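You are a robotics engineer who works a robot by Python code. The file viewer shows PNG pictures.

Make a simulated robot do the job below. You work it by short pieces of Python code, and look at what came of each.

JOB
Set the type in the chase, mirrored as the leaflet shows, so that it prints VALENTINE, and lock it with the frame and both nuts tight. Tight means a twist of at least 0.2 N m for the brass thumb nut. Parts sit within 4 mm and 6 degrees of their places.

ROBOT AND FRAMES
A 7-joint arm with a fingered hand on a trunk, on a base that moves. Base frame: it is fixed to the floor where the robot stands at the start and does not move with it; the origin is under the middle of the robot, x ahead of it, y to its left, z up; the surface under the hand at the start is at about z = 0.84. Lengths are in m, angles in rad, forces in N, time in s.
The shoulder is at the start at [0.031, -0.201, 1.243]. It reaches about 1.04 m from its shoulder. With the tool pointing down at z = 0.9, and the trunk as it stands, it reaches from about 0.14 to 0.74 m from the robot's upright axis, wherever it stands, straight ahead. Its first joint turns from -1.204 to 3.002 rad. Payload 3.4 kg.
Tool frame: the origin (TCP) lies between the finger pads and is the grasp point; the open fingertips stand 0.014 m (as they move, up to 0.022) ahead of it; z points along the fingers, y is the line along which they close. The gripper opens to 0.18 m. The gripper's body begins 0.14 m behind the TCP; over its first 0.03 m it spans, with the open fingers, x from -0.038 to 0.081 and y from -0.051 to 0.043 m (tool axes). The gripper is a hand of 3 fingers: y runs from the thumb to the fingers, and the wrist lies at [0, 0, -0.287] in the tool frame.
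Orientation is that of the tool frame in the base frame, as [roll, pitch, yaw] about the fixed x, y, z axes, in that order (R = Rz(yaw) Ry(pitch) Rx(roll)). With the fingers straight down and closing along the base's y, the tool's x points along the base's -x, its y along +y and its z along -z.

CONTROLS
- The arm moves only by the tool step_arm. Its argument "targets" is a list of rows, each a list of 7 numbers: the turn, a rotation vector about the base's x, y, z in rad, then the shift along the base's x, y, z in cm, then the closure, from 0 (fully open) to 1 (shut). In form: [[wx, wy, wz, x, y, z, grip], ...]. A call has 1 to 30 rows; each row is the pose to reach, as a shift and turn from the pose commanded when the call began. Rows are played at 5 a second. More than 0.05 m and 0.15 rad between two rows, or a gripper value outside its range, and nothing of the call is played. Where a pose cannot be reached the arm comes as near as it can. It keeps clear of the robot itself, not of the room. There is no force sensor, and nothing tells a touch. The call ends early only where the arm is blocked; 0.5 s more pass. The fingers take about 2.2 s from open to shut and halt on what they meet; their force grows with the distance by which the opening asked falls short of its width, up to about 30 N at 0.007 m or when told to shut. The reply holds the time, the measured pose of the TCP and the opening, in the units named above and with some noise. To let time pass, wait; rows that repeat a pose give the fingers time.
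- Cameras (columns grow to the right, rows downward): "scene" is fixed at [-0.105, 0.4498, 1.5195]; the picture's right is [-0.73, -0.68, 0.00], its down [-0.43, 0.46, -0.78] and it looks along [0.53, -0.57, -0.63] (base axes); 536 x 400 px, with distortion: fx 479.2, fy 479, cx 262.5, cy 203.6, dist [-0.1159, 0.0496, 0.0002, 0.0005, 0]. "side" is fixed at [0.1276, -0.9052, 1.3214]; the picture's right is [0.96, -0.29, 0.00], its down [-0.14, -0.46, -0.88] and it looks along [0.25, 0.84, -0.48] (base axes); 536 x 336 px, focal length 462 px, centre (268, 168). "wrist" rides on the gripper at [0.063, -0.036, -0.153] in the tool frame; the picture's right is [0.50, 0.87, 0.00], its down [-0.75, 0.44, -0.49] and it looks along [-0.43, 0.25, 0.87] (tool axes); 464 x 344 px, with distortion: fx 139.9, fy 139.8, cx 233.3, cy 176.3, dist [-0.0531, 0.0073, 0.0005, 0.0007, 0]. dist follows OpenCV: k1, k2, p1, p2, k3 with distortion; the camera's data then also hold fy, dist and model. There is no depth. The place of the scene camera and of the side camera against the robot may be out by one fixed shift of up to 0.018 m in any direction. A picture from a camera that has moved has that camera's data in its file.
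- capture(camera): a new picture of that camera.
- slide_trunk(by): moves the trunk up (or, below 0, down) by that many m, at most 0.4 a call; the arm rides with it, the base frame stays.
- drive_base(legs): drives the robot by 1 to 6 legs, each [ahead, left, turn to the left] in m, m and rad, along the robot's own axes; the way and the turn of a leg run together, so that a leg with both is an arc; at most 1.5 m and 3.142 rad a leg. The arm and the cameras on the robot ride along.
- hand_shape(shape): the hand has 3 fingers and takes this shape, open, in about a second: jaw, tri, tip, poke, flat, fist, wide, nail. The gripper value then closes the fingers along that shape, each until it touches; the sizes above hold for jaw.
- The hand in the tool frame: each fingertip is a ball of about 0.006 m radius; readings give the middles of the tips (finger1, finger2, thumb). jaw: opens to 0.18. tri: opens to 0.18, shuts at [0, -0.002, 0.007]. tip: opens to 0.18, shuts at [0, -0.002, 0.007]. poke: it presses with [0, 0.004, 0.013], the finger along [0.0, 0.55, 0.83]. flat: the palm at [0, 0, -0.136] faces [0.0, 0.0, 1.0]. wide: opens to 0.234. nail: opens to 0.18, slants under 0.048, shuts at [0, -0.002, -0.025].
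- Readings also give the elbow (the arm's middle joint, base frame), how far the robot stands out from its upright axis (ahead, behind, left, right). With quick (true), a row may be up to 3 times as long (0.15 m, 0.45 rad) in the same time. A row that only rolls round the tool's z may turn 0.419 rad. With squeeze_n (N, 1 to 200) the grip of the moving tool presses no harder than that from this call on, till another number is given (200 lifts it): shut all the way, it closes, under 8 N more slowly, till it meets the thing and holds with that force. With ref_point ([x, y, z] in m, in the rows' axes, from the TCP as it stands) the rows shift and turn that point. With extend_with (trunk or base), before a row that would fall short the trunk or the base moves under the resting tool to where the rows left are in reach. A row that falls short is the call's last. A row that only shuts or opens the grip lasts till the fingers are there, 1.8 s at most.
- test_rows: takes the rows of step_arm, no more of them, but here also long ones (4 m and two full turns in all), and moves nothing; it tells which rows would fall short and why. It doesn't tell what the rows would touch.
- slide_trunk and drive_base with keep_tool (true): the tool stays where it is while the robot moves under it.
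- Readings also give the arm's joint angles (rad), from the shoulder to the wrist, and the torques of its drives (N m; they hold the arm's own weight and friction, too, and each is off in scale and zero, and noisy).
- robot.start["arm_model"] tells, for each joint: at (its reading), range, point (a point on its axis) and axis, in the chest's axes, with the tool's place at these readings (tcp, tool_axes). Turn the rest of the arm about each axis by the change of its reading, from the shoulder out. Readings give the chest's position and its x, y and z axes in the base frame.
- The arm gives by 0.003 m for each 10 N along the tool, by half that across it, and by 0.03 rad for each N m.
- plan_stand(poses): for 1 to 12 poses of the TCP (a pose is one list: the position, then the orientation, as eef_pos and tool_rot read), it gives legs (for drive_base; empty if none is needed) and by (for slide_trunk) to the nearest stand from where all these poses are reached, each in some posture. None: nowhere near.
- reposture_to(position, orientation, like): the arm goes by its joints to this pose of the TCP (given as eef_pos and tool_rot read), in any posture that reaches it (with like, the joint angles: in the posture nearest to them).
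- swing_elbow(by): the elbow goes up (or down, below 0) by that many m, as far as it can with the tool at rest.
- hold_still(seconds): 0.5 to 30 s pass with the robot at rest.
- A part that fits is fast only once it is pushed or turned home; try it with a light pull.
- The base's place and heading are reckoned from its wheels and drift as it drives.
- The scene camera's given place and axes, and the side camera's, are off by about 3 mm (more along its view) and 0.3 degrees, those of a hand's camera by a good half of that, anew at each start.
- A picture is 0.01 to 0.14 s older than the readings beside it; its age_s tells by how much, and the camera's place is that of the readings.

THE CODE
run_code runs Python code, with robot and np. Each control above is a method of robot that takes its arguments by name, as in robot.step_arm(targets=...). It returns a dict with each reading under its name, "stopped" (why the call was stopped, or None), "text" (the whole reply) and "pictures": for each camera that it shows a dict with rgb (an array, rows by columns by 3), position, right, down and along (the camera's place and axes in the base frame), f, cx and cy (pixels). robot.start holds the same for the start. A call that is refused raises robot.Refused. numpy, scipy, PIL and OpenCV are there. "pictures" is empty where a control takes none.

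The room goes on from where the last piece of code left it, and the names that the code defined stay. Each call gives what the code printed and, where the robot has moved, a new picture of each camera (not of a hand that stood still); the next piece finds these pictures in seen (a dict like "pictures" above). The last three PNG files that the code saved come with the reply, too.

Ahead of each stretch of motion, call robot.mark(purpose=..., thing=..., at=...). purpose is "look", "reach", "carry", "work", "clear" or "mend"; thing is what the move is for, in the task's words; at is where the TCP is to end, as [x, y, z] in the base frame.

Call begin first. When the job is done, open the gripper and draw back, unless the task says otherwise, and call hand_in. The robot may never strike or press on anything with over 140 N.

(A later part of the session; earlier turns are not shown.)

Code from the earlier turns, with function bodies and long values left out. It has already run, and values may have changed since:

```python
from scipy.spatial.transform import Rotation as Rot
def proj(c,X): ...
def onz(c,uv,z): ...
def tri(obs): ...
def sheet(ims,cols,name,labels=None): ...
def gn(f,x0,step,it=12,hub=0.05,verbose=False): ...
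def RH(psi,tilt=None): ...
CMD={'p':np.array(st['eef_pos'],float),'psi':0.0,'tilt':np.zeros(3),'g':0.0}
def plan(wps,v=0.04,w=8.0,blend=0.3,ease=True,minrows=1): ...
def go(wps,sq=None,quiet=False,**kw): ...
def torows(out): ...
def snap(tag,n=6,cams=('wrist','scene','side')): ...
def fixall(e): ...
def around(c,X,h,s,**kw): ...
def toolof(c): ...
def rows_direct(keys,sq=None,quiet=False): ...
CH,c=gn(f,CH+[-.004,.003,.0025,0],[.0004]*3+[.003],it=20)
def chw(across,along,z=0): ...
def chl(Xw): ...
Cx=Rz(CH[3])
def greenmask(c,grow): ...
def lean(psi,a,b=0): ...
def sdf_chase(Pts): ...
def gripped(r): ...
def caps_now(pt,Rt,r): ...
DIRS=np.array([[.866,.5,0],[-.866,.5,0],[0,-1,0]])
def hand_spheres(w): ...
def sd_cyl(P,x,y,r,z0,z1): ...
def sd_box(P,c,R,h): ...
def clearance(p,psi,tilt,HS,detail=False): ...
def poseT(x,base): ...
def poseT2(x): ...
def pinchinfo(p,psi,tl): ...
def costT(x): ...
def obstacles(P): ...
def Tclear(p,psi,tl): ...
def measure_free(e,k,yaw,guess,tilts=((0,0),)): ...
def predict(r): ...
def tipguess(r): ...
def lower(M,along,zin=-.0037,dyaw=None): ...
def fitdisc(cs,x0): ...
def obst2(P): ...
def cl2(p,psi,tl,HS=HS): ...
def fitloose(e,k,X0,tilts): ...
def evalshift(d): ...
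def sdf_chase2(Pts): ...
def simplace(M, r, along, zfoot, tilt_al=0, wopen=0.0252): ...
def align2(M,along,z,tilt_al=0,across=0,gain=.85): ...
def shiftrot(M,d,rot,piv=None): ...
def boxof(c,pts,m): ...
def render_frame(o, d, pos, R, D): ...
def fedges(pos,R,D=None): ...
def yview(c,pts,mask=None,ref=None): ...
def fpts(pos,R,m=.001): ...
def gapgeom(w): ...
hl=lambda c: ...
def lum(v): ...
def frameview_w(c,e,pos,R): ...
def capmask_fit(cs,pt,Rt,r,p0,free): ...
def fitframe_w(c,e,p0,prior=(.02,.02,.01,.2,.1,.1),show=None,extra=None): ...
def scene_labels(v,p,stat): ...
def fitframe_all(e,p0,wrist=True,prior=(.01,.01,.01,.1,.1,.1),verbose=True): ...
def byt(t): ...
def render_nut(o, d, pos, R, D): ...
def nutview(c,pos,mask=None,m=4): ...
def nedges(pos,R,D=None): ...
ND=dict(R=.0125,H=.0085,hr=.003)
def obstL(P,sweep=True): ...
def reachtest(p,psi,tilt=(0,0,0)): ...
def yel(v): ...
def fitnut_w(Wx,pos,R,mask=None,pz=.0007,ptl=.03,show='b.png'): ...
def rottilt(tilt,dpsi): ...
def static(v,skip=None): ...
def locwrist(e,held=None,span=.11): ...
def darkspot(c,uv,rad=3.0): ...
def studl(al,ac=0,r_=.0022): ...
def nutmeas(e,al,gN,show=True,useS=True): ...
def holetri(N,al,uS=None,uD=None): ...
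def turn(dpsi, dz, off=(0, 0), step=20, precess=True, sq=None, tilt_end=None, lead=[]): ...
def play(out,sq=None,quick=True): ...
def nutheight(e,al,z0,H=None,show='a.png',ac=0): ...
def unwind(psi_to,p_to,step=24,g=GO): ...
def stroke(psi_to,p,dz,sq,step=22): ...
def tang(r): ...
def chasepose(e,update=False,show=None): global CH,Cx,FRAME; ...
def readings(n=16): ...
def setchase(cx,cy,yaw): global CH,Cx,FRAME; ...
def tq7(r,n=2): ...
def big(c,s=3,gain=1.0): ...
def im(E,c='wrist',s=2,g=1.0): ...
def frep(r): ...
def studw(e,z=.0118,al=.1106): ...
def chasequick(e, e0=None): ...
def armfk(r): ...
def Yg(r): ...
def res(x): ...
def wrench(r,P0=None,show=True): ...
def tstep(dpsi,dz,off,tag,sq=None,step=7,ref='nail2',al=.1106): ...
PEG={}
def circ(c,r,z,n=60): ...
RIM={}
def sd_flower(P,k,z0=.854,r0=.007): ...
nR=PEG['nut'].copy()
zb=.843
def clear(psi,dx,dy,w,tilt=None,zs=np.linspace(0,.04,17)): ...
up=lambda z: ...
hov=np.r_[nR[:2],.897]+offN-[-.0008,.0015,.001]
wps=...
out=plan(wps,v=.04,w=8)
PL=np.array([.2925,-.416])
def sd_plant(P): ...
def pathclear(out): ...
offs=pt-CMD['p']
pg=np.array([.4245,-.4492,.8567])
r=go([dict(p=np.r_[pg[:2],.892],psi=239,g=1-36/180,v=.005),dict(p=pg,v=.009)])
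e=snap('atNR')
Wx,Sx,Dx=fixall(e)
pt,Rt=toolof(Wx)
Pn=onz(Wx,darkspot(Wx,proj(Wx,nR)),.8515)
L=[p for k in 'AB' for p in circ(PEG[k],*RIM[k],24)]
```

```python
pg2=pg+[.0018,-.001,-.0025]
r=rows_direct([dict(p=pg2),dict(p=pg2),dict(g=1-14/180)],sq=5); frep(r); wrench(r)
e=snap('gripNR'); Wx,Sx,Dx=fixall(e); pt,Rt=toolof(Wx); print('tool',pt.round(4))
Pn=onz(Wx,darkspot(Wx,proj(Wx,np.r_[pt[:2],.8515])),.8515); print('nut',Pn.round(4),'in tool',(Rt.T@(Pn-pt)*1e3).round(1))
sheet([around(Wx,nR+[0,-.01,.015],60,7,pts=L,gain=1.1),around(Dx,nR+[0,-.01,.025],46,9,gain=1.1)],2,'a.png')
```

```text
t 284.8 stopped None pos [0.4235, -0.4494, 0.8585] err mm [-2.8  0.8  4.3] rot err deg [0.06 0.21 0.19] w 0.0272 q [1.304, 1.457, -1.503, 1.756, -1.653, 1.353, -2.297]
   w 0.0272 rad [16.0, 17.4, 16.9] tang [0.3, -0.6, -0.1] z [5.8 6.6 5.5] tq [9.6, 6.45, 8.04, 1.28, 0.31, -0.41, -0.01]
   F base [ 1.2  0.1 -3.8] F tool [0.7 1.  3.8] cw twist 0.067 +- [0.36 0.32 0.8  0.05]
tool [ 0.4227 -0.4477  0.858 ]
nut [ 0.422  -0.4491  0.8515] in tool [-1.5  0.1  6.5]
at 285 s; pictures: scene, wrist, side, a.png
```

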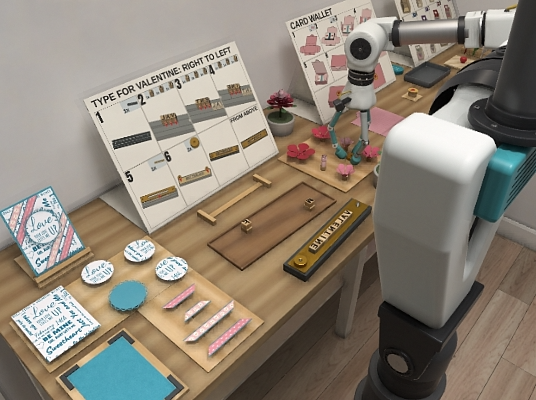

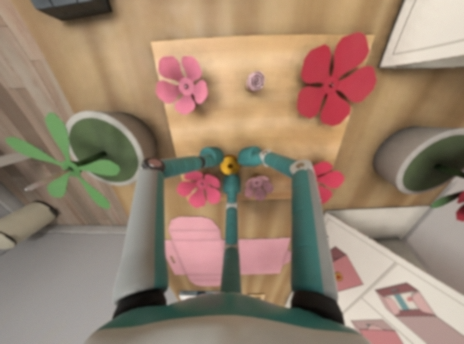

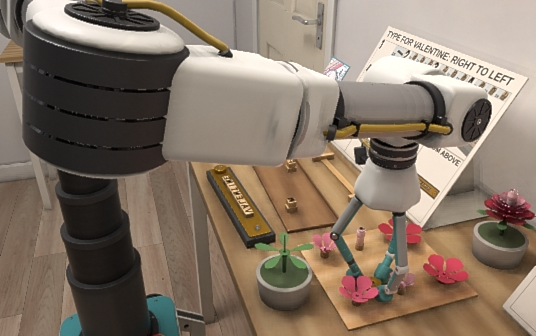

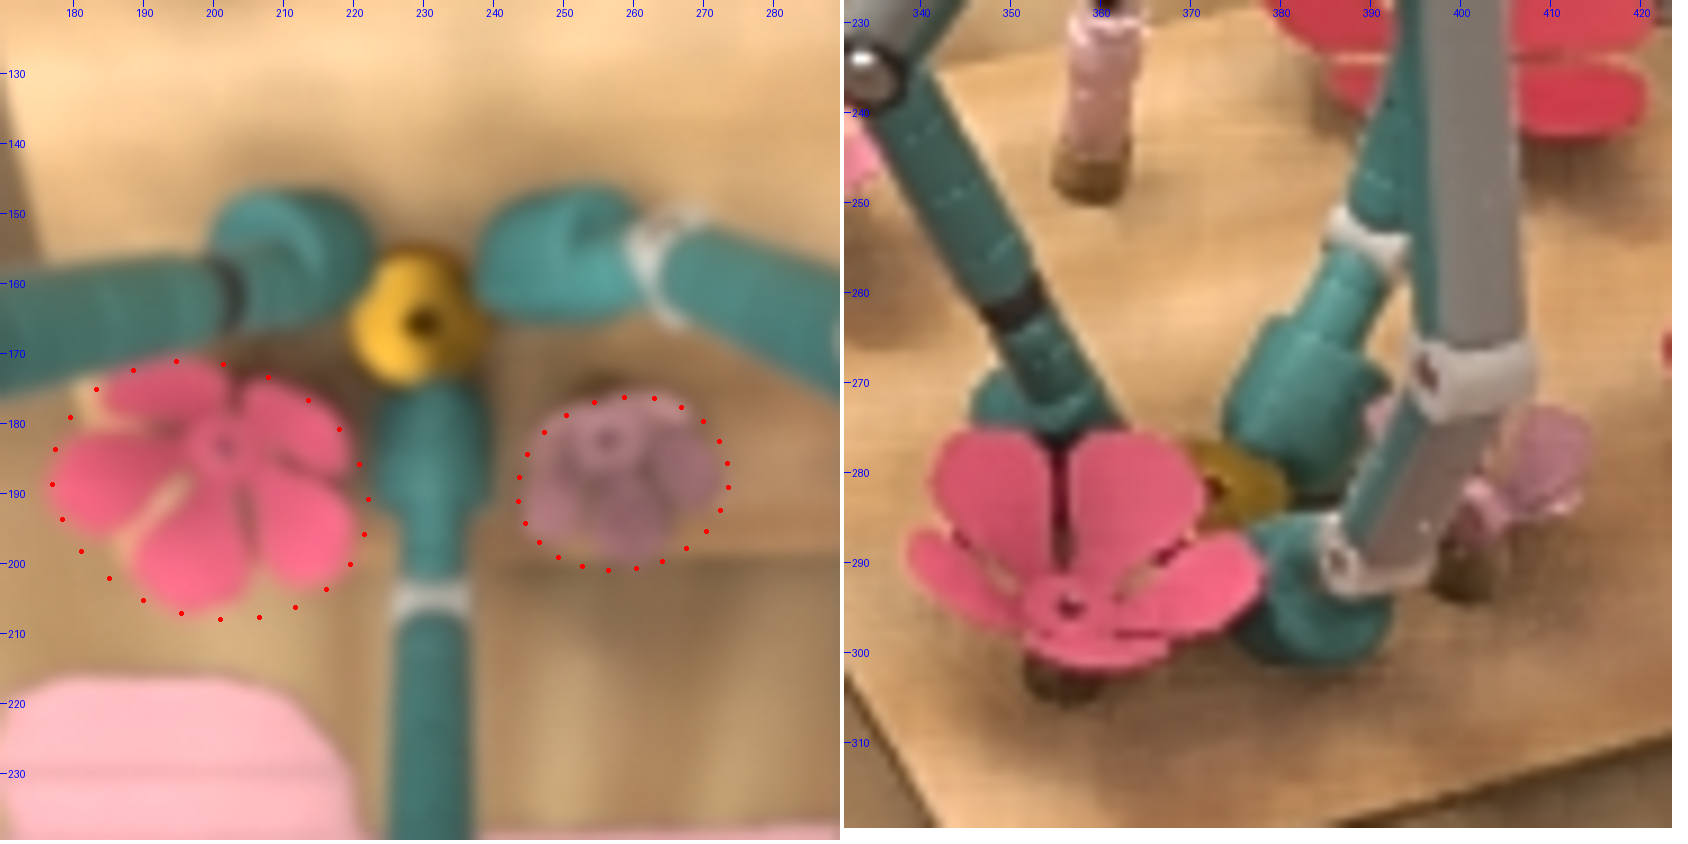

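```python
robot.mark(purpose='carry',thing='second brass thumb nut',at=[float(x) for x in chw(0,-.1106,.022)])
r=go([dict(p=np.array([.4256,-.4497,.862]),v=.005),dict(p=np.array([.4250,-.4494,.903]),v=.008)]); frep(r); wrench(r)
e=snap('liftNR'); Wx,Sx,Dx=fixall(e); pt,Rt=toolof(Wx); print('tool',pt.round(4))
sheet([around(Wx,pt+[0,0,-.01],60,7,pts=L,gain=1.1),around(Dx,nR+[0,-.01,.035],46,9,gain=1.1)],2,'a.png')
```

```text
t 287.1 stopped None pos [0.4233, -0.4476, 0.906] err mm [-1.7  1.8  3. ] rot err deg [0.1  0.05 0.19] w 0.0257 q [1.353, 1.48, -1.438, 1.787, -1.623, 1.463, -2.295]
   w 0.0257 rad [16.0, 16.9, 17.7] tang [0.3, 0.5, -0.2] z [5.8 5.7 6.4] tq [11.36, 5.29, 9.23, 0.78, 0.65, 0.08, -0.03]
   F base [-0.1 -0.3  1. ] F tool [-0.3  0.  -1. ] cw twist 0.052 +- [0.36 0.32 0.78 0.05]
tool [ 0.4243 -0.4479  0.9046]
at 287 s; pictures: scene, wrist, side, a.png
```

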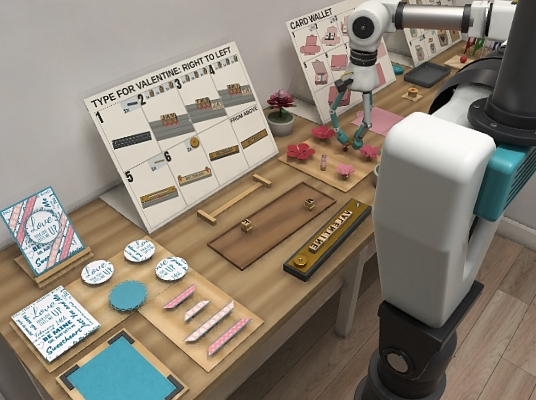

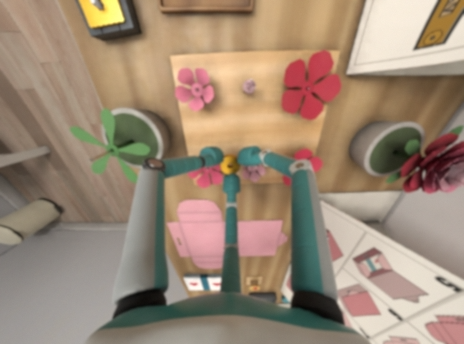

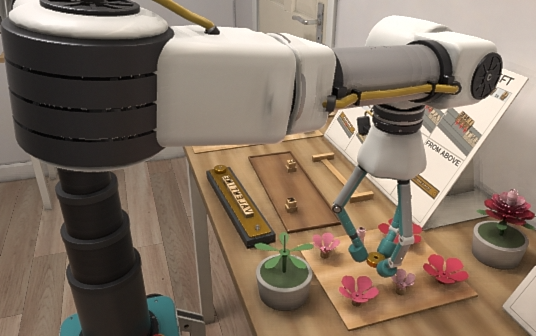

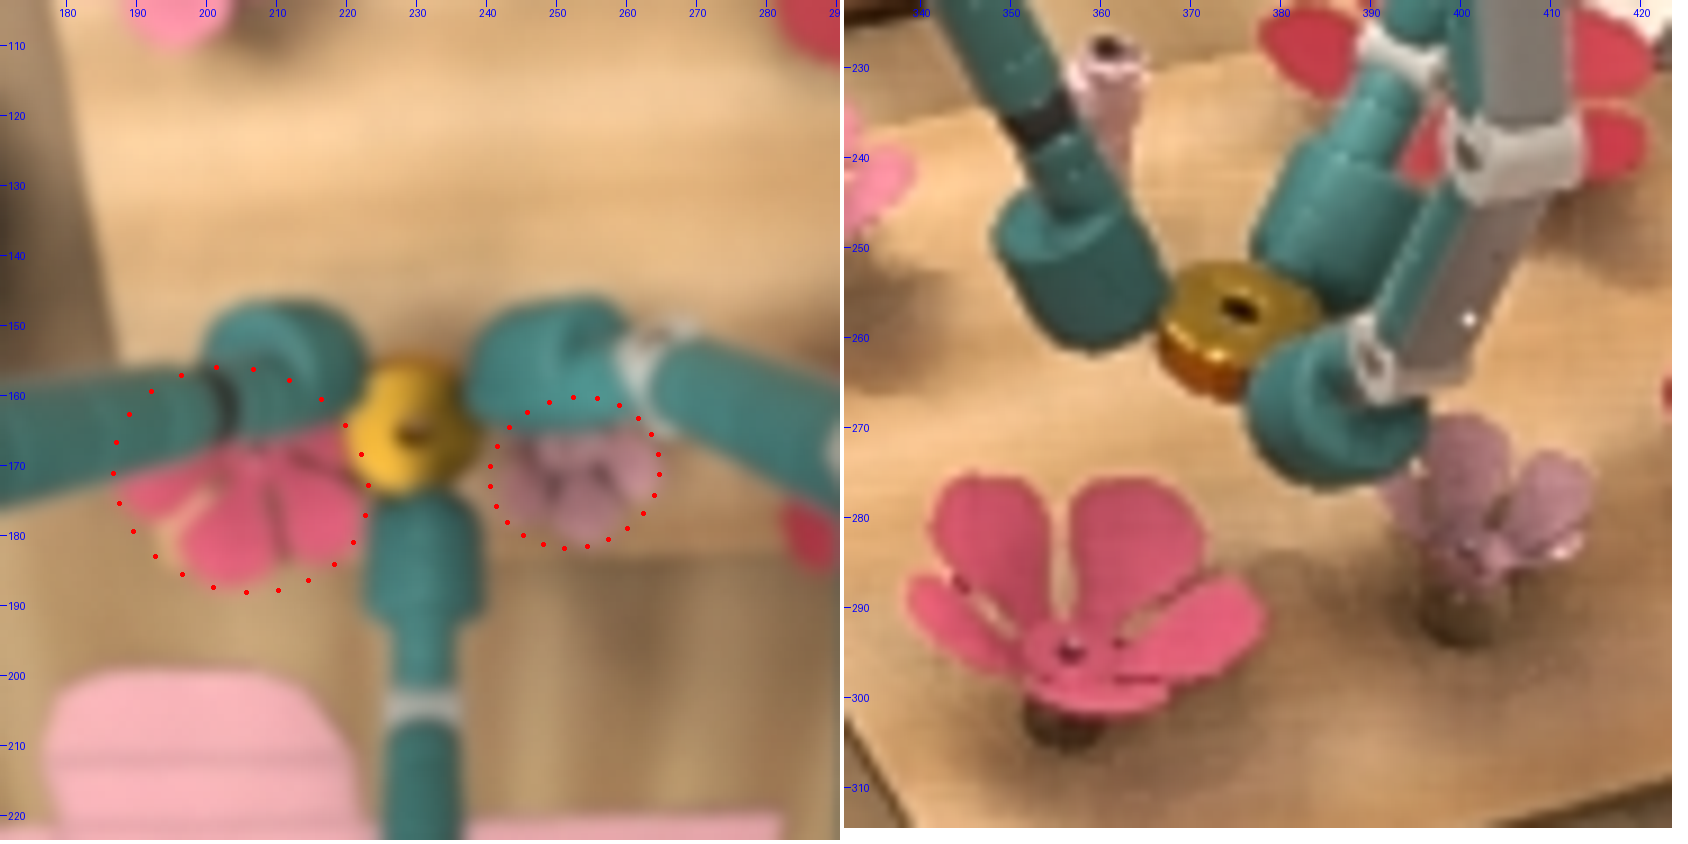

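```python
uW=darkspot(Wx,(229.7,165.3),3.5); uD=darkspot(Dx,(375.3,256.9),2.5); Hn,res_=tri([(Wx,uW),(Dx,uD)]); gNR=Rt.T@(Hn-pt); print(uW,uD,res_,'nut in tool',(gNR*1e3).round(2))
# tilt from side picture
m=greenmask(Dx,1); v=yel(nutview(Dx,Hn,m,m=4))
def f(q):
    Rq=Rot.from_rotvec([q[3],q[4],0]).as_matrix(); return np.r_[v.fit(render_nut(v.o,v.d,q[:3],Rq,ND)[0],4,smooth=(0,1)),(q[:3]-Hn)/.0007*.1]
try:
    q,c=gn(f,np.r_[Hn,0,0],[.0004]*3+[.03,.03],it=20,hub=.08); print('side fit',((q[:3]-Hn)*1e3).round(1),np.degrees(q[3:]).round(1),c); v.show(12).save('b.png')
except Exception as ex: print(ex)
Ln=nedges(Hn,np.eye(3)); sheet([around(Wx,Hn,22,14,lines=[Ln[0],Ln[2]],gain=1.2),around(Dx,Hn,16,19,gain=1.4,lines=Ln),around(Sx,Hn,14,19,gain=1.4,lines=Ln)],3,'a.png')
for t in['hoverNL','hoverNL2','onNL','onNL2','turnL1','backL1','turnL2']:
    E=byt(t); print(t,(chl(E['cmd']['p'])*1e3).round(1),E['cmd']['psi'],E['cmd']['tilt'],E['cmd']['g'],E['r']['time_s'])
for psi in(300,310,320,330): print(psi,reachtest(chw(0,-.1106,.02),psi))
```

```text
[230.9956 165.9396] [375.506  256.9814] [array([-0.96, -0.47]), array([ 0.96, -0.05])] nut in tool [-1.39 -1.01  6.38]
side fit [-1.5  0.3  0.1] [ 0.2 -3.4] 2.121617481961894
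hoverNL [-13.6 112.9  27.7] 322.0 [ 1.7899 -0.8924  0.    ] 0.9222222222222223 206.4
hoverNL2 [-14.8 111.1  25.9] 322.0 [ 1.7899 -0.8924  0.    ] 0.9222222222222223 207.3
onNL [-14.4 111.2  22.5] 322.0 [ 1.7899 -0.8924  0.    ] 0.9222222222222223 208.2
onNL2 [-14.4 111.2  19.5] 322.0 [ 1.7899 -0.8924  0.    ] 0.9222222222222223 208.9
turnL1 [-13.4 111.5  18.5] 24.0 [1.6282 1.1614 0.    ] 0.9222222222222223 212.6
backL1 [-14.2 112.2  19.5] 340.0 [0. 0. 0.] 0.8222222222222222 217.3
turnL2 [-13.7 113.   18.9] 38.0 [0. 0. 0.] 0.9333333333333333 221.1
300 every row is in reach
310 every row is in reach
320 would fall short: row 12, 13, 14 (row 12: joint 7 at its end (1 is at the shoulder); short by 0.009 m and 0.052 rad; another posture of the arm reaches the last pose; with extend_with the robot looks for a place from which the row
330 would fall short: row 11, 12, 13, 14, 15, 16 (row 11: joint 7 at its end (1 is at the shoulder); short by 0.008 m and 0.07 rad; another posture of the arm reaches the last pose; with extend_with the robot looks for a place from wh
at 287 s; pictures: scene, wrist, side, b.png, a.png
```

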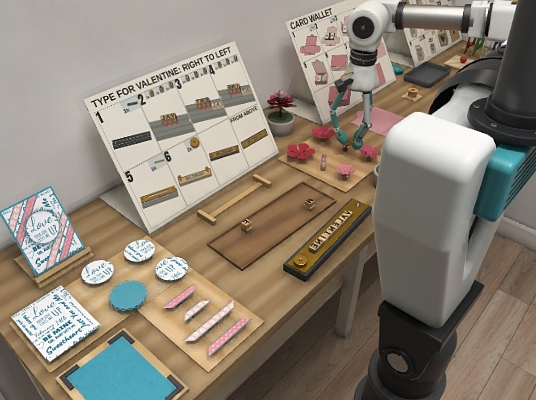

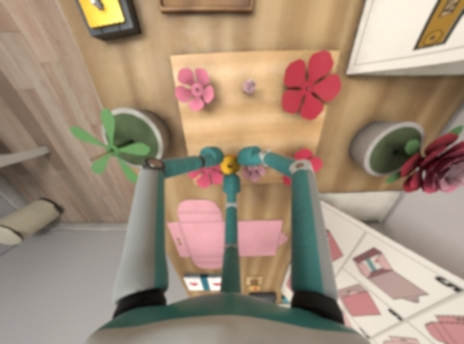

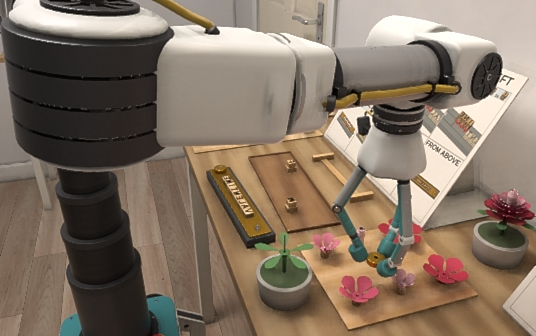

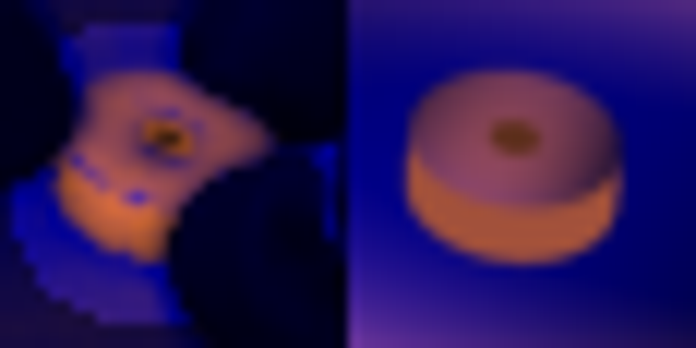

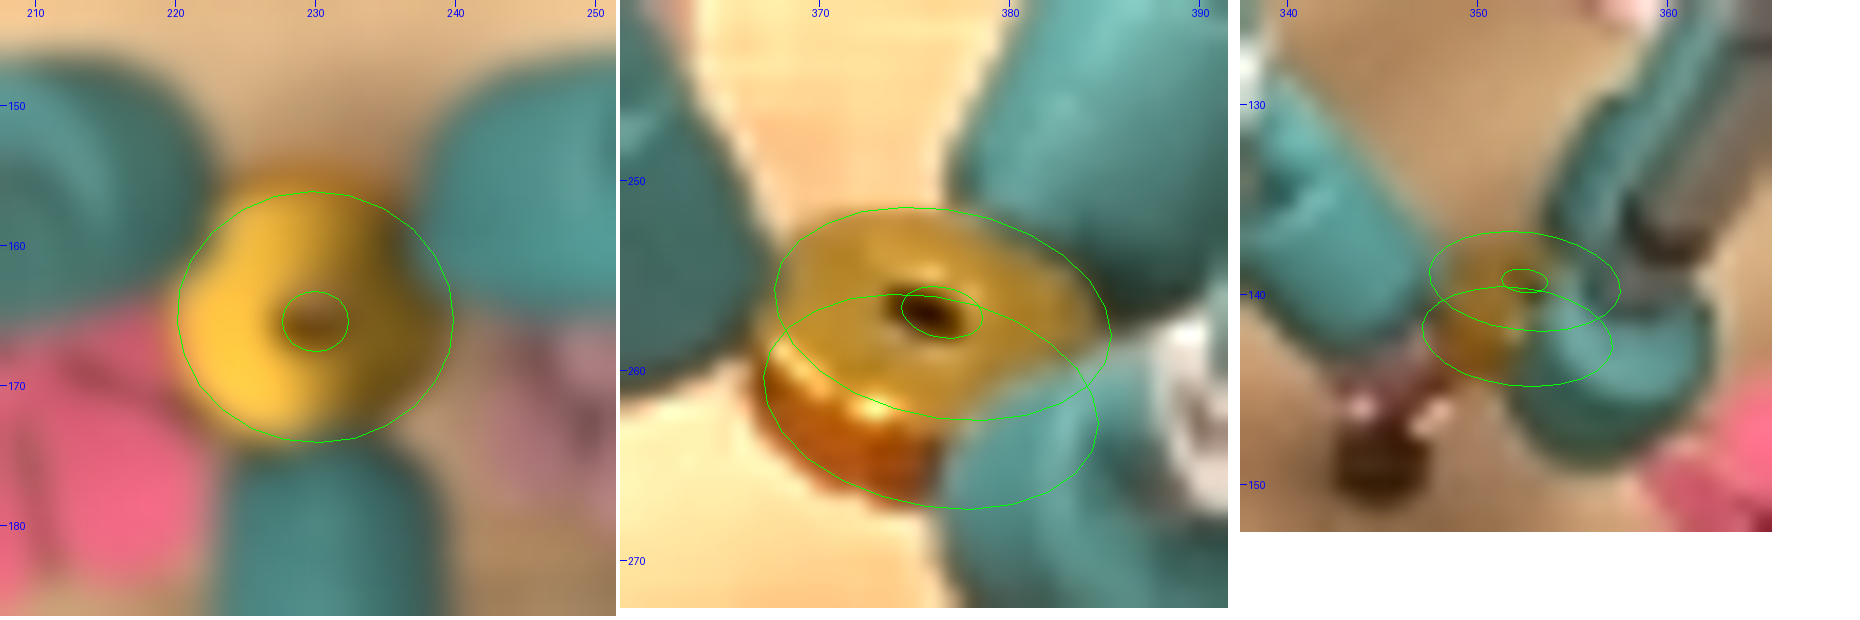

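```python
gNR=np.array([-.0014,-.0011,.0064]); AL=-.1106; PS=290.
tgt=chw(0,AL,.0117+.0085+.0035)-RH(PS)@gNR      # true TCP wanted
hov=tgt-[-.001,.0012,.001]
wps=[dict(p=np.array([.395,-.345,.912]),psi=262),dict(p=np.r_[hov[:2]+[.010,-.002],.905],psi=PS-2),dict(p=hov,psi=PS,v=.012)]
out=plan(wps,v=.03,w=8); pc_=pathclear(out); print(len(out)); print(pc_); t=robot.test_rows(targets=torows(out)); print(t['text'][:100])
if pc_[0].min()>15 and 'every row' in t['text']:
    r=go(wps,v=.03,w=8); frep(r); print('elbow',r['elbow'])
    e=snap('hoverNR'); N=nutmeas(e,AL,gNR)
```

```text
11
[[41. 35. 35. 41. 44. 45. 51. 56. 59. 57. 57.]
 [16. 24. 14. 19. 20. 17. 31. 49. 59. 60. 60.]]
every row is in reach
fingertips at the last pose, as now bent (base frame): [[0.294, -0.265, 0.881]
t 289.9 stopped None pos [0.291, -0.2792, 0.8884] err mm [-0.8  2.4  3.1] rot err deg [0.2  0.11 0.12] w 0.0247 q [1.304, 1.435, -1.496, 2.363, -1.759, 1.447, -2.553]
   w 0.0247 rad [14.6, 17.1, 18.5] tang [0.3, 0.0, -0.1] z [6.4 6.5 7. ] tq [8.34, 4.42, 6.92, 1.83, 0.61, 0.02, -0.03]
elbow [0.112, -0.5781, 1.2299]
camfix [-0.7  1.7  0.1 -0.7] tcp [   1.8 -106.4   32.3] read [   1.  -107.8   32.2] cmd [   1.6 -110.2   29.1] uW [229.67 164.98] hole-stud [ 0.39  2.71 25.94]
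torques [8.34, 4.42, 6.92, 1.83, 0.61, 0.02, -0.03] [[0.0125, 0.0076, 0.0064], [-0.0148, 0.0085, 0.0065], [-0.0001, -0.0185, 0.007]]
at 290 s; pictures: scene, wrist, side, a.png
```

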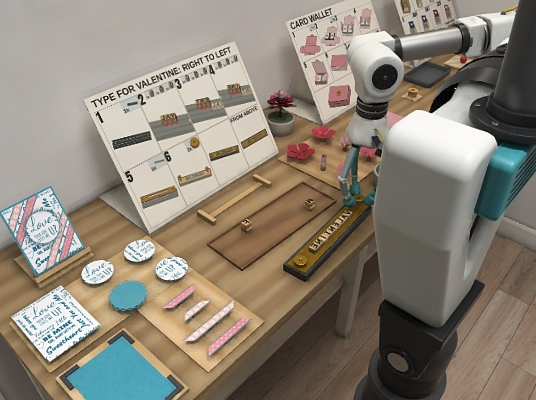

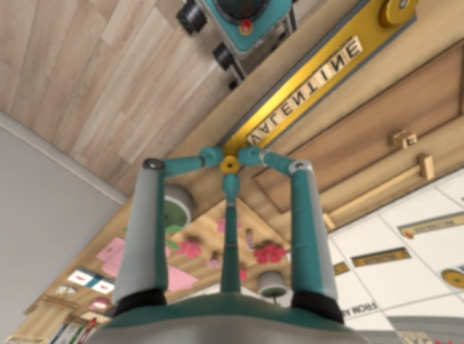

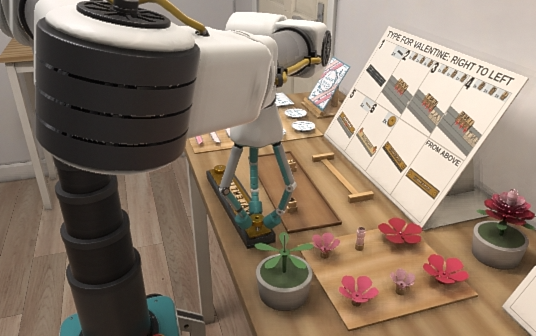

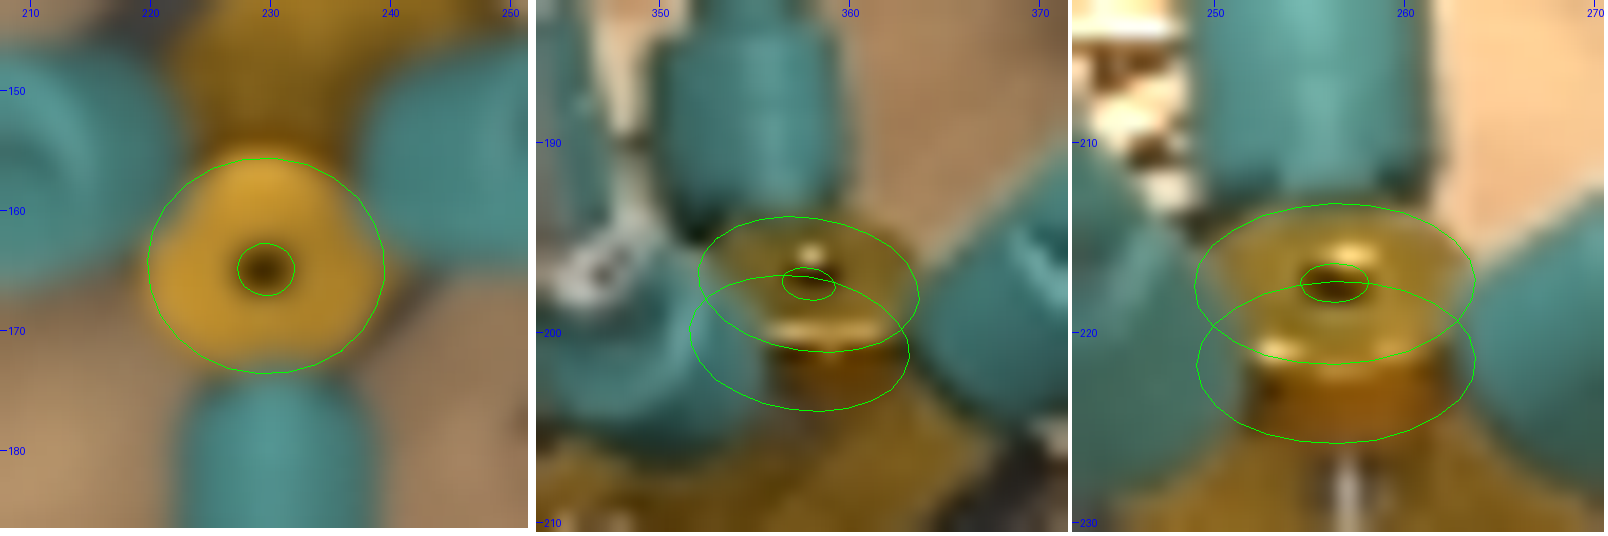

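```python
Hn=holetri(N,AL,(358.1,196.9),darkspot(N['D'],(256.3,217.6),2.3))
H2,res_=tri([(N['S'],np.array([358.1,196.95])),(N['D'],np.array([256.3,217.55]))]); print('fixed only',((chl(H2)-[0,AL,0])*1e3).round(2),res_)
Ws,Ss,Ds=fixall(byt('liftNR'))
st=chw(0,AL,.0117); Ls=[circ(st,.0017,st[2],20),circ(st,.0017,CH[2]+.0032,20)]
sheet([around(Ss,st,10,28,gain=1.4,lines=Ls),around(Ds,st,10,28,gain=1.4,lines=Ls),around(Ws,st,10,28,gain=1.0,lines=Ls)],3,'b.png')
print(proj(Ss,st),proj(Ds,st))
p=chasepose(byt('liftNR'))
```

```text
hole-stud [ 0.22  2.4  26.13] [array([-0.28,  0.13]), array([-0.04,  0.19]), array([ 0.1 , -0.19])] [358.0402 197.1459]
fixed only [ 0.21  1.68 26.52] [array([0.09, 0.09]), array([ 0.13, -0.09])]
[357.7956 202.0526] [256.799 225.218]
chase: left stud [-0.1  0. ] right stud [-0.1  0. ] yaw -0.0 16.3
at 290 s; pictures: b.png
```

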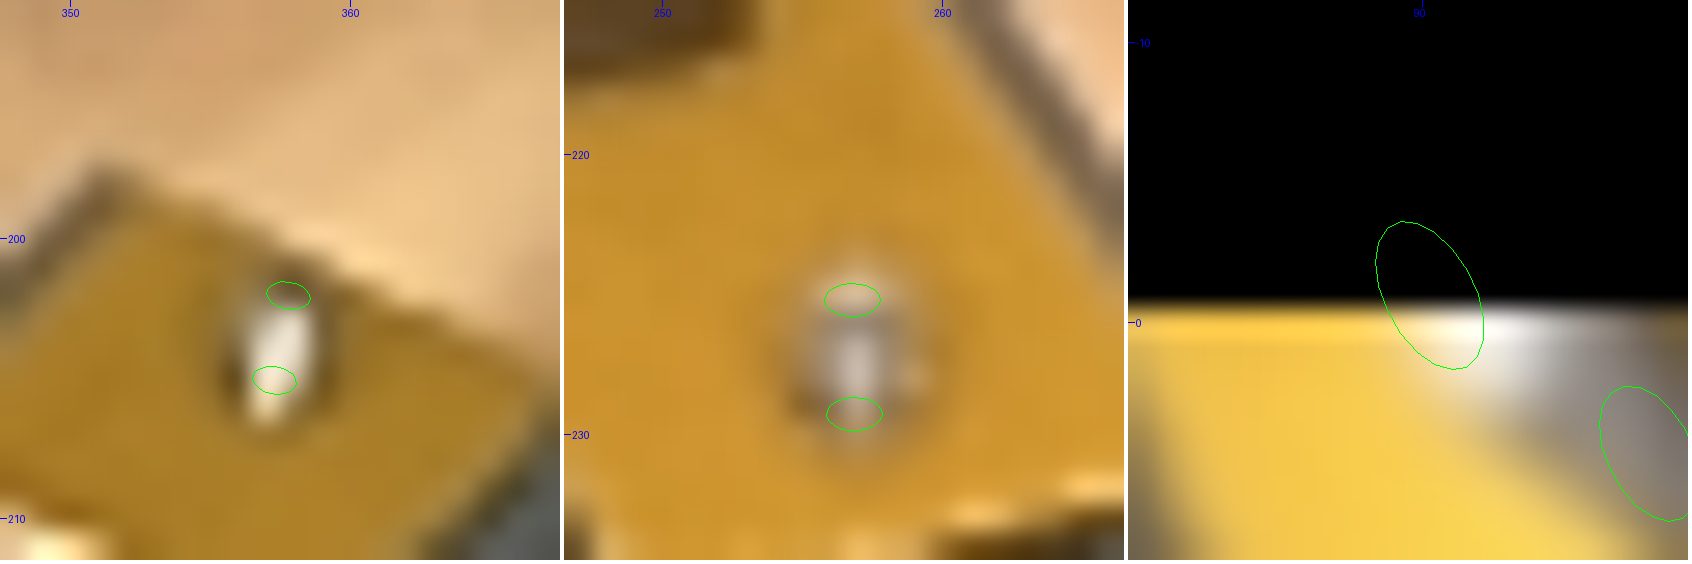

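```python
p1=CMD['p']+Cx@[-.0002,-.0022,-.0045]
r=rows_direct([dict(p=CMD['p']+Cx@[-.0002,-.002,-.002]),dict(p=p1)]); frep(r)
e=snap('hoverNR2'); N=nutmeas(e,AL,gNR)
Hn=holetri(N,AL,proj(N['S'],N['H']),darkspot(N['D'],proj(N['D'],N['H']),2.3))
```

```text
t 291.5 stopped None pos [0.2896, -0.283, 0.8835] err mm [-2.2  0.8  2.7] rot err deg [0.2  0.11 0.01] w 0.025 q [1.29, 1.445, -1.503, 2.356, -1.772, 1.431, -2.567]
   w 0.025 rad [15.7, 16.9, 18.5] tang [-1.4, -0.5, 0.2] z [6.2 5.9 7.3] tq [8.21, 6.0, 5.7, 2.01, 0.46, 0.05, -0.15]
camfix [-0.5  0.3 -0.2  2.4] tcp [   0.7 -110.3   27. ] read [  -0.7 -111.5   27.3] cmd [   1.4 -112.4   24.6] uW [229.47 164.81] hole-stud [-1.06 -1.14 20.65]
torques [8.21, 6.0, 5.7, 2.01, 0.46, 0.05, -0.15] [[0.0143, 0.0066, 0.0062], [-0.0144, 0.0089, 0.0059], [0.0002, -0.0185, 0.0073]]
hole-stud [-1.41 -1.07 20.61] [array([-0.16, -0.23]), array([-0.01, -0.02]), array([ 0.16, -0.07])] [359.1362 198.8689]
at 291 s; pictures: scene, wrist, side, a.png
```

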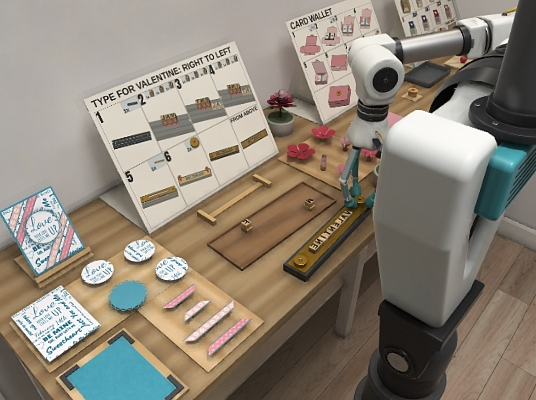

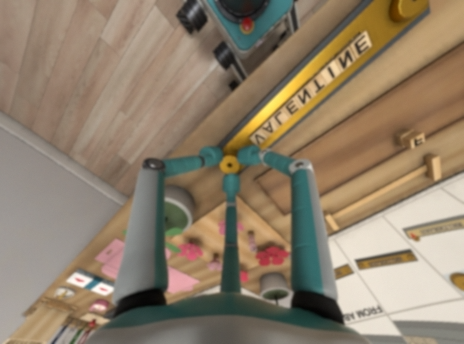

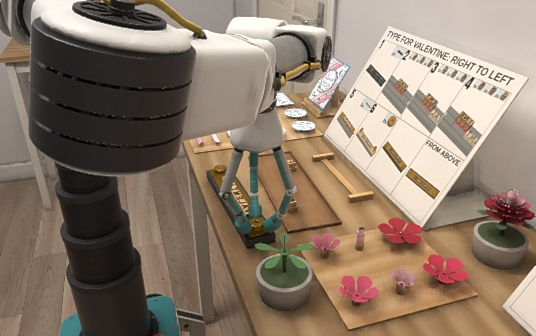

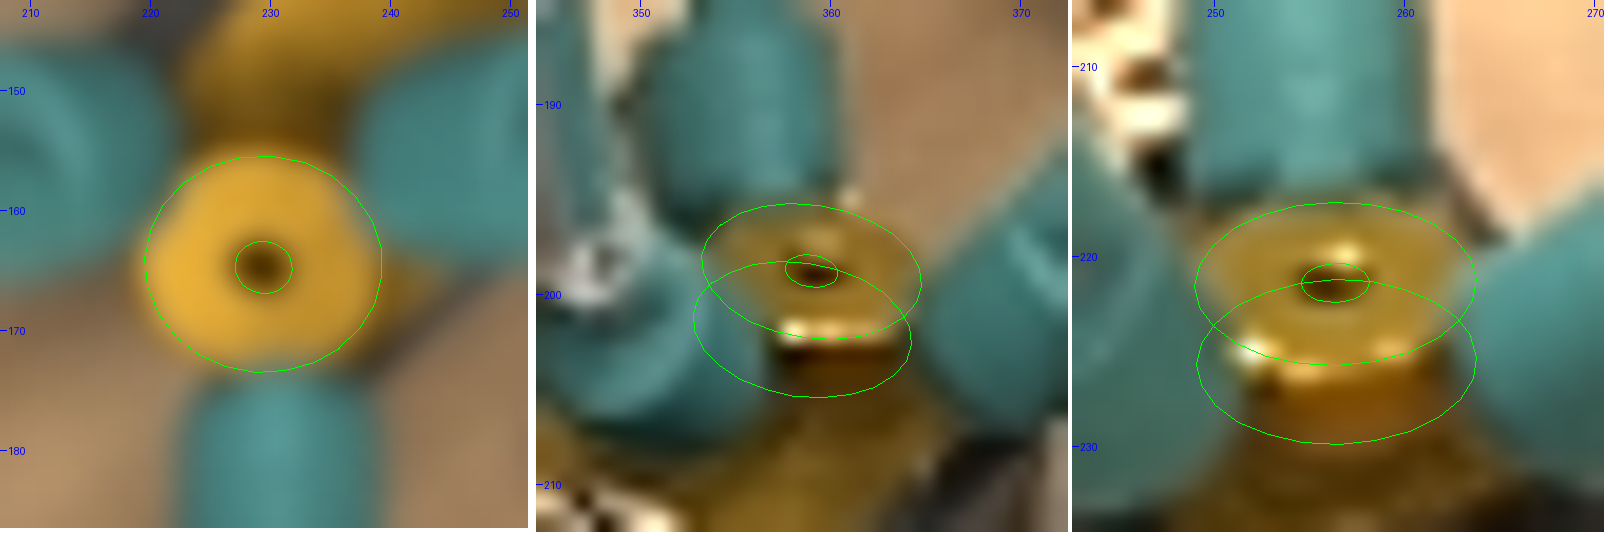

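```python
p0=CMD['p'].copy()
r=rows_direct([dict(p=p0+Cx@[.0012,.001,0]),dict(p=p0+Cx@[.0012,.001,-.001]),dict(p=p0+Cx@[.0012,.001,-.003])]); frep(r); wrench(r)
e=snap('onNR'); N=nutmeas(e,AL,gNR)
Hn=holetri(N,AL,proj(N['S'],N['H']),darkspot(N['D'],proj(N['D'],N['H']),2.3))
```

```text
t 292.5 stopped None pos [0.2929, -0.2825, 0.8774] err mm [-0.   0.2 -0.4] rot err deg [0.2  0.11 0.01] w 0.0254 q [1.283, 1.436, -1.506, 2.351, -1.78, 1.426, -2.562]
   w 0.0254 rad [15.7, 17.6, 18.3] tang [-0.8, 0.9, -0.2] z [6.7 6.2 6.6] tq [8.62, 5.52, 7.02, 1.87, 0.52, 0.22, -0.07]
   F base [ 0.2 -1.   1.4] F tool [-1.  -0.1 -1.4] cw twist 0.016 +- [0.31 0.38 1.   0.05]
camfix [1.5 0.8 0.7 0.9] tcp [   2.  -109.    22.3] read [   2.6 -111.2   21.2] cmd [   2.6 -111.4   21.6] uW [229.57 164.87] hole-stud [ 0.41  0.17 15.92]
torques [8.62, 5.52, 7.02, 1.87, 0.52, 0.22, -0.07] [[0.014, 0.0072, 0.0067], [-0.0157, 0.008, 0.0062], [-0.0002, -0.0183, 0.0066]]
hole-stud [ 0.23  0.04 16.19] [array([-0.18,  0.06]), array([-0.1 ,  0.04]), array([-0.03, -0.05])] [358.0531 200.3661]
at 293 s; pictures: scene, wrist, side, a.png
```

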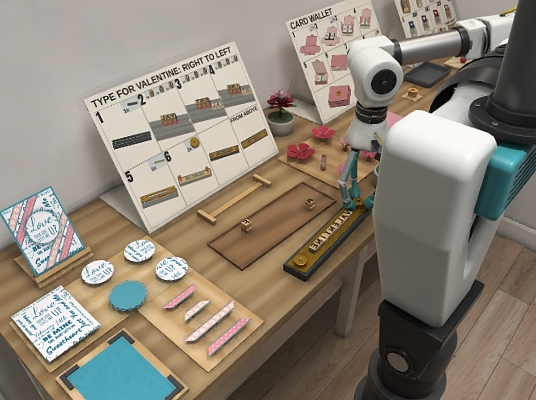

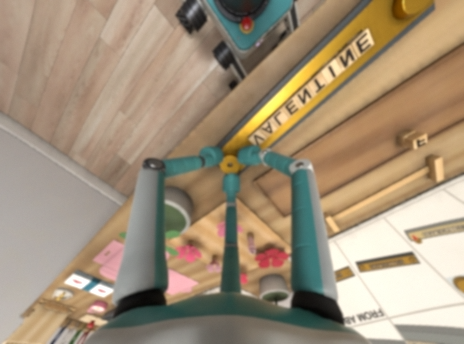

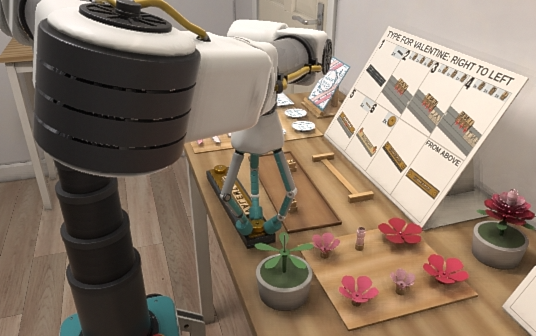

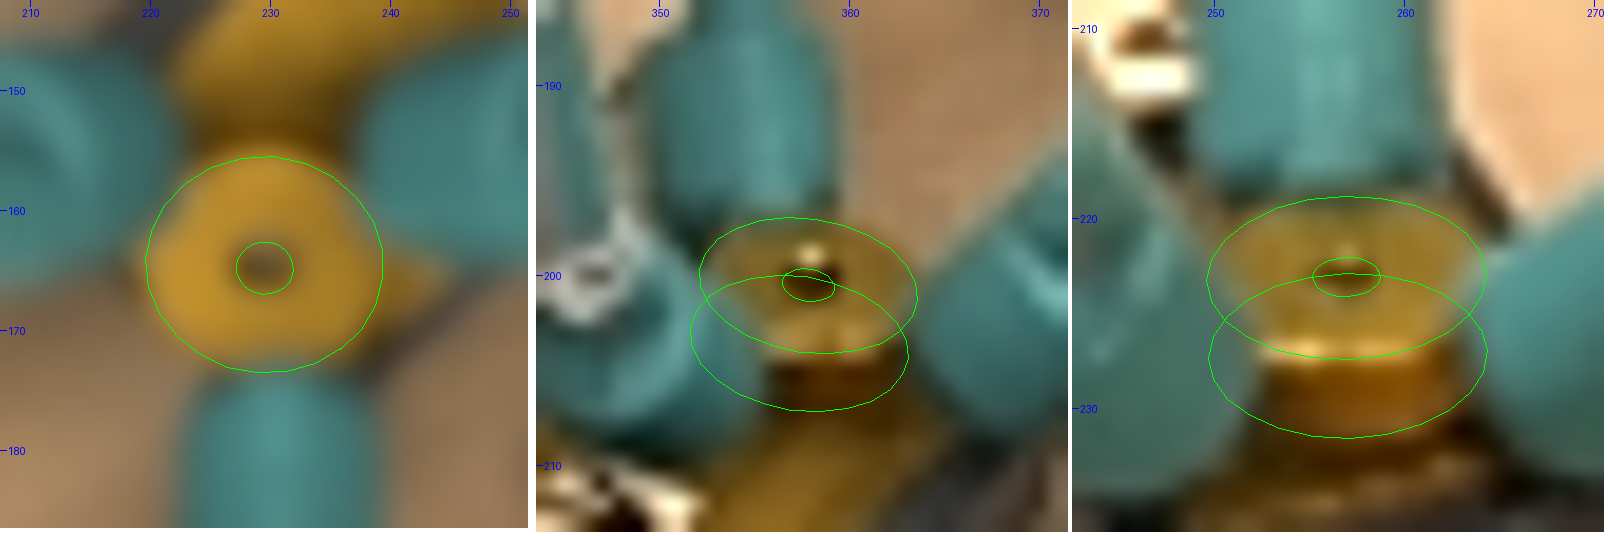

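```python
keep=dict(CMD); p0=CMD['p']+[0,0,-.0012]; lead=[np.r_[p0,CMD['psi'],CMD['tilt'],CMD['g']]]; CMD['p']=p0
out=turn(-305,-.0011,off=(-.0014,-.0011),step=22,lead=lead); CMD.update(keep)
t=robot.test_rows(targets=torows(out)); print(t['text'][:300]); print(pathclear(out)[0].min())
if 'every row' in t['text']:
    robot.mark(purpose='work',thing='second brass thumb nut',at=[float(x) for x in out[-1][:3]])
    r=play(out,sq=6); frep(r); wrench(r); print('elbow',r['elbow'])
    e=snap('turnR1'); N=nutmeas(e,AL,gNR); print(nutheight(e,AL,.0152,show='b.png'))
```

```text
every row is in reach
fingertips at the last pose, as now bent (base frame): [[0.278, -0.271, 0.871], [0.307, -0.278, 0.871], [0.285, -0.299, 0.87]]
26.0
t 296.2 stopped None pos [0.2916, -0.2812, 0.8769] err mm [0.3 1.8 1.4] rot err deg [-0.18  0.11 -0.22] w 0.0248 q [1.295, 1.436, -1.518, 2.358, -1.785, 1.428, 2.773]
   w 0.0248 rad [15.7, 16.1, 18.3] tang [-0.8, 1.7, -0.2] z [6.7 6.1 6.6] tq [8.53, 4.72, 7.24, 0.8, -0.1, -0.35, -0.07]
   F base [ 2.7 -0.2 -1.7] F tool [-2.7  0.5  1.7] cw twist 0.024 +- [0.31 0.38 1.01 0.05]
elbow [0.1088, -0.5797, 1.2255]
camfix [-1.1  0.9  1.2 -1. ] tcp [  -0.  -108.6   21.2] read [   1.4 -109.8   20.7] cmd [   1.  -111.6   19.3] uW [229.4  165.04] hole-stud [ 0.48 -0.32 14.8 ]
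torques [8.53, 4.72, 7.24, 0.8, -0.1, -0.35, -0.07] [[0.014, 0.0072, 0.0067], [-0.0148, 0.0066, 0.0061], [-0.0002, -0.0183, 0.0066]]
(array([15.33,  0.69,  0.28]), np.float64(0.601))
at 296 s; pictures: scene, wrist, side, a.png, b.png
```

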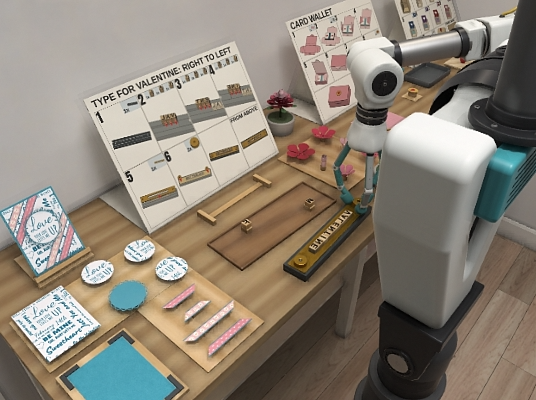

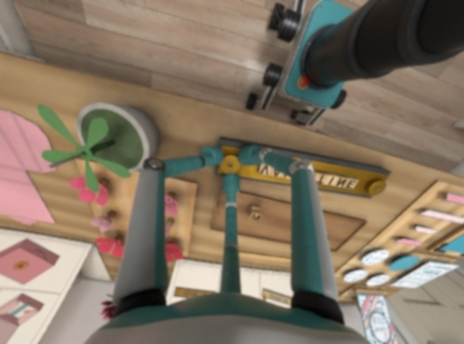

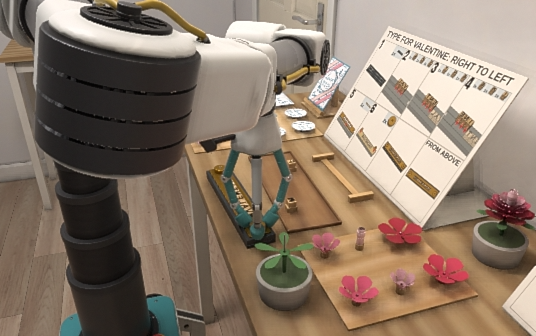

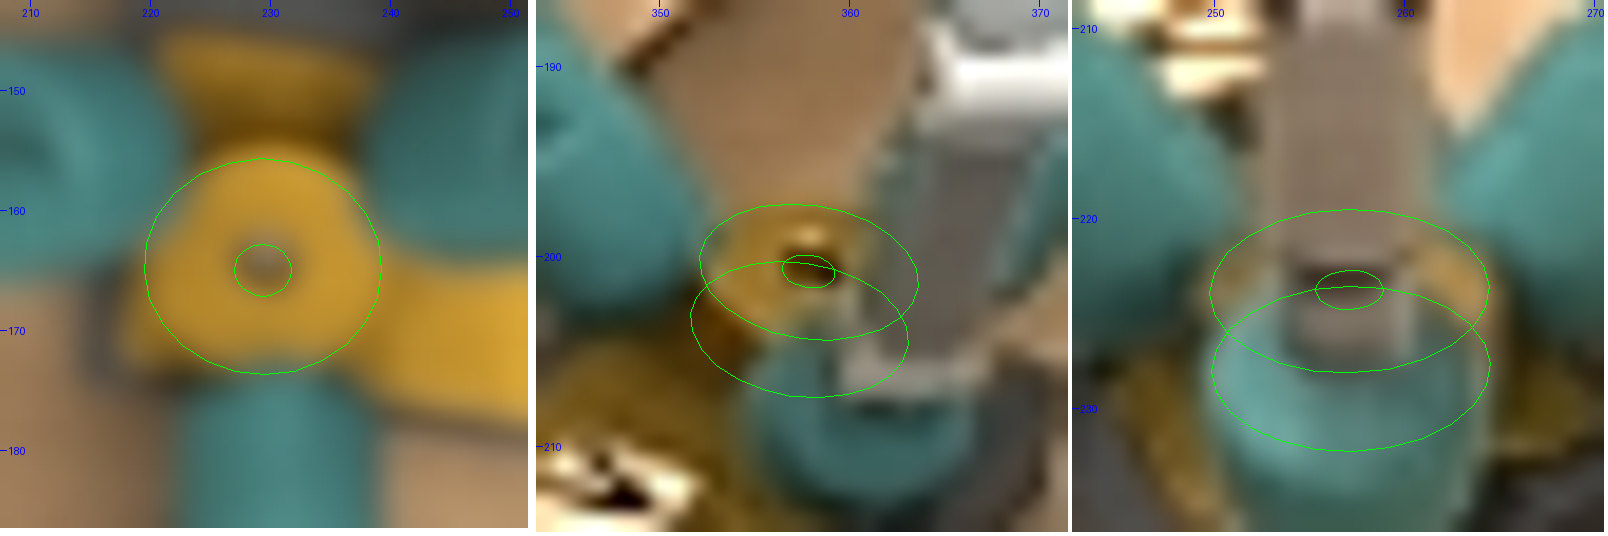

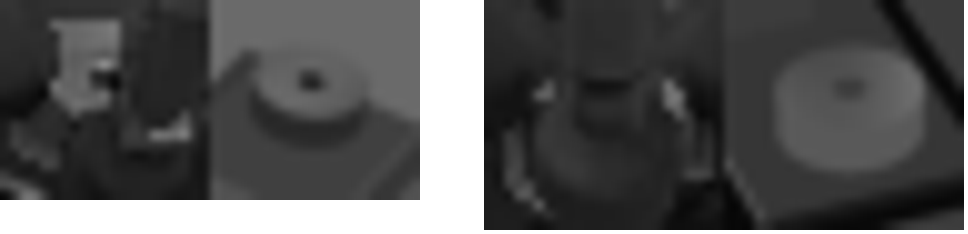

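```python
pR=chw(.0008,-.1130,.0187)
def cycle(tag,psi0,psi1,p,dz,sq,z0):
    r=play(unwind(psi0,p)); frep(r); wrench(r)
    e1=snap(tag+'b'); print('   open: nut',nutheight(e1,AL,z0,show=None)); 
    W_=fixall(e1)[0]; pt_,Rt_=toolof(W_); P=onz(W_,darkspot(W_,proj(W_,chw(0,AL,z0)),3.5),CH[2]+z0); print('   nut from tool axis (chase axes)',(Cx.T@(P-pt_)*1e3).round(1))
    r=stroke(psi1,p,dz,sq); frep(r); wrench(r); print('   elbow',r['elbow'])
    e=snap(tag); N=nutmeas(e,AL,gNR); return e1,e
e1,e=cycle('turnR2',305,-15,pR,-.0003,8,.0152)
chasepose(e)
```

```text
t 300.6 stopped None pos [0.2898, -0.2851, 0.875] err mm [-1.5 -0.7  0.1] rot err deg [ 0.16  0.07 -0.1 ] w 0.0343 q [1.182, 1.443, -1.431, 2.346, -1.805, 1.415, -2.833]
   w 0.0343 rad [22.5, 24.4, 22.9] tang [0.4, 4.4, 0.3] z [6.9 7.1 6.9] tq [8.18, 5.1, 6.53, 3.11, 1.0, -0.57, -0.2]
   F base [ 0.2  2.5 -0.3] F tool [1.9 1.6 0.3] cw twist -0.120 +- [0.31 0.37 1.   0.05]
   open: nut (array([14.73,  0.07, -0.56]), np.float64(1.711))
   nut from tool axis (chase axes) [ 0.   2.3 -2.6]
t 305.2 stopped None pos [0.2904, -0.2833, 0.8768] err mm [-0.9  1.1  2.2] rot err deg [-0.03  0.01 -0.05] w 0.0249 q [1.038, 1.431, -1.286, 2.346, -1.82, 1.435, 2.756]
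   w 0.0249 rad [16.3, 15.8, 16.3] tang [-1.7, 6.1, 0.3] z [5.4 5.3 6.2] tq [7.04, 8.7, 6.42, 1.68, 0.61, -0.28, 0.03]
   F base [ 0.6  0.8 -1.8] F tool [-0.3  0.9  1.8] cw twist 0.134 +- [0.31 0.37 0.99 0.05]
   elbow [0.104, -0.5776, 1.2206]
camfix [-0.8  1.2 -0.3 -1. ] tcp [  -1.1 -110.7   19.7] read [   0.  -111.8   20.6] cmd [   0.8 -113.    18.4] uW [230.79 166.65] hole-stud [ 1.32 -0.35 13.29]
torques [7.04, 8.7, 6.42, 1.68, 0.61, -0.28, 0.03] [[0.015, 0.0067, 0.0054], [-0.0168, 0.0026, 0.0053], [0.0003, -0.0163, 0.0062]]
chase: left stud [-0.  0.] right stud [-0.1  0. ] yaw -0.04 12.0
at 305 s; pictures: scene, wrist, side, a.png
```

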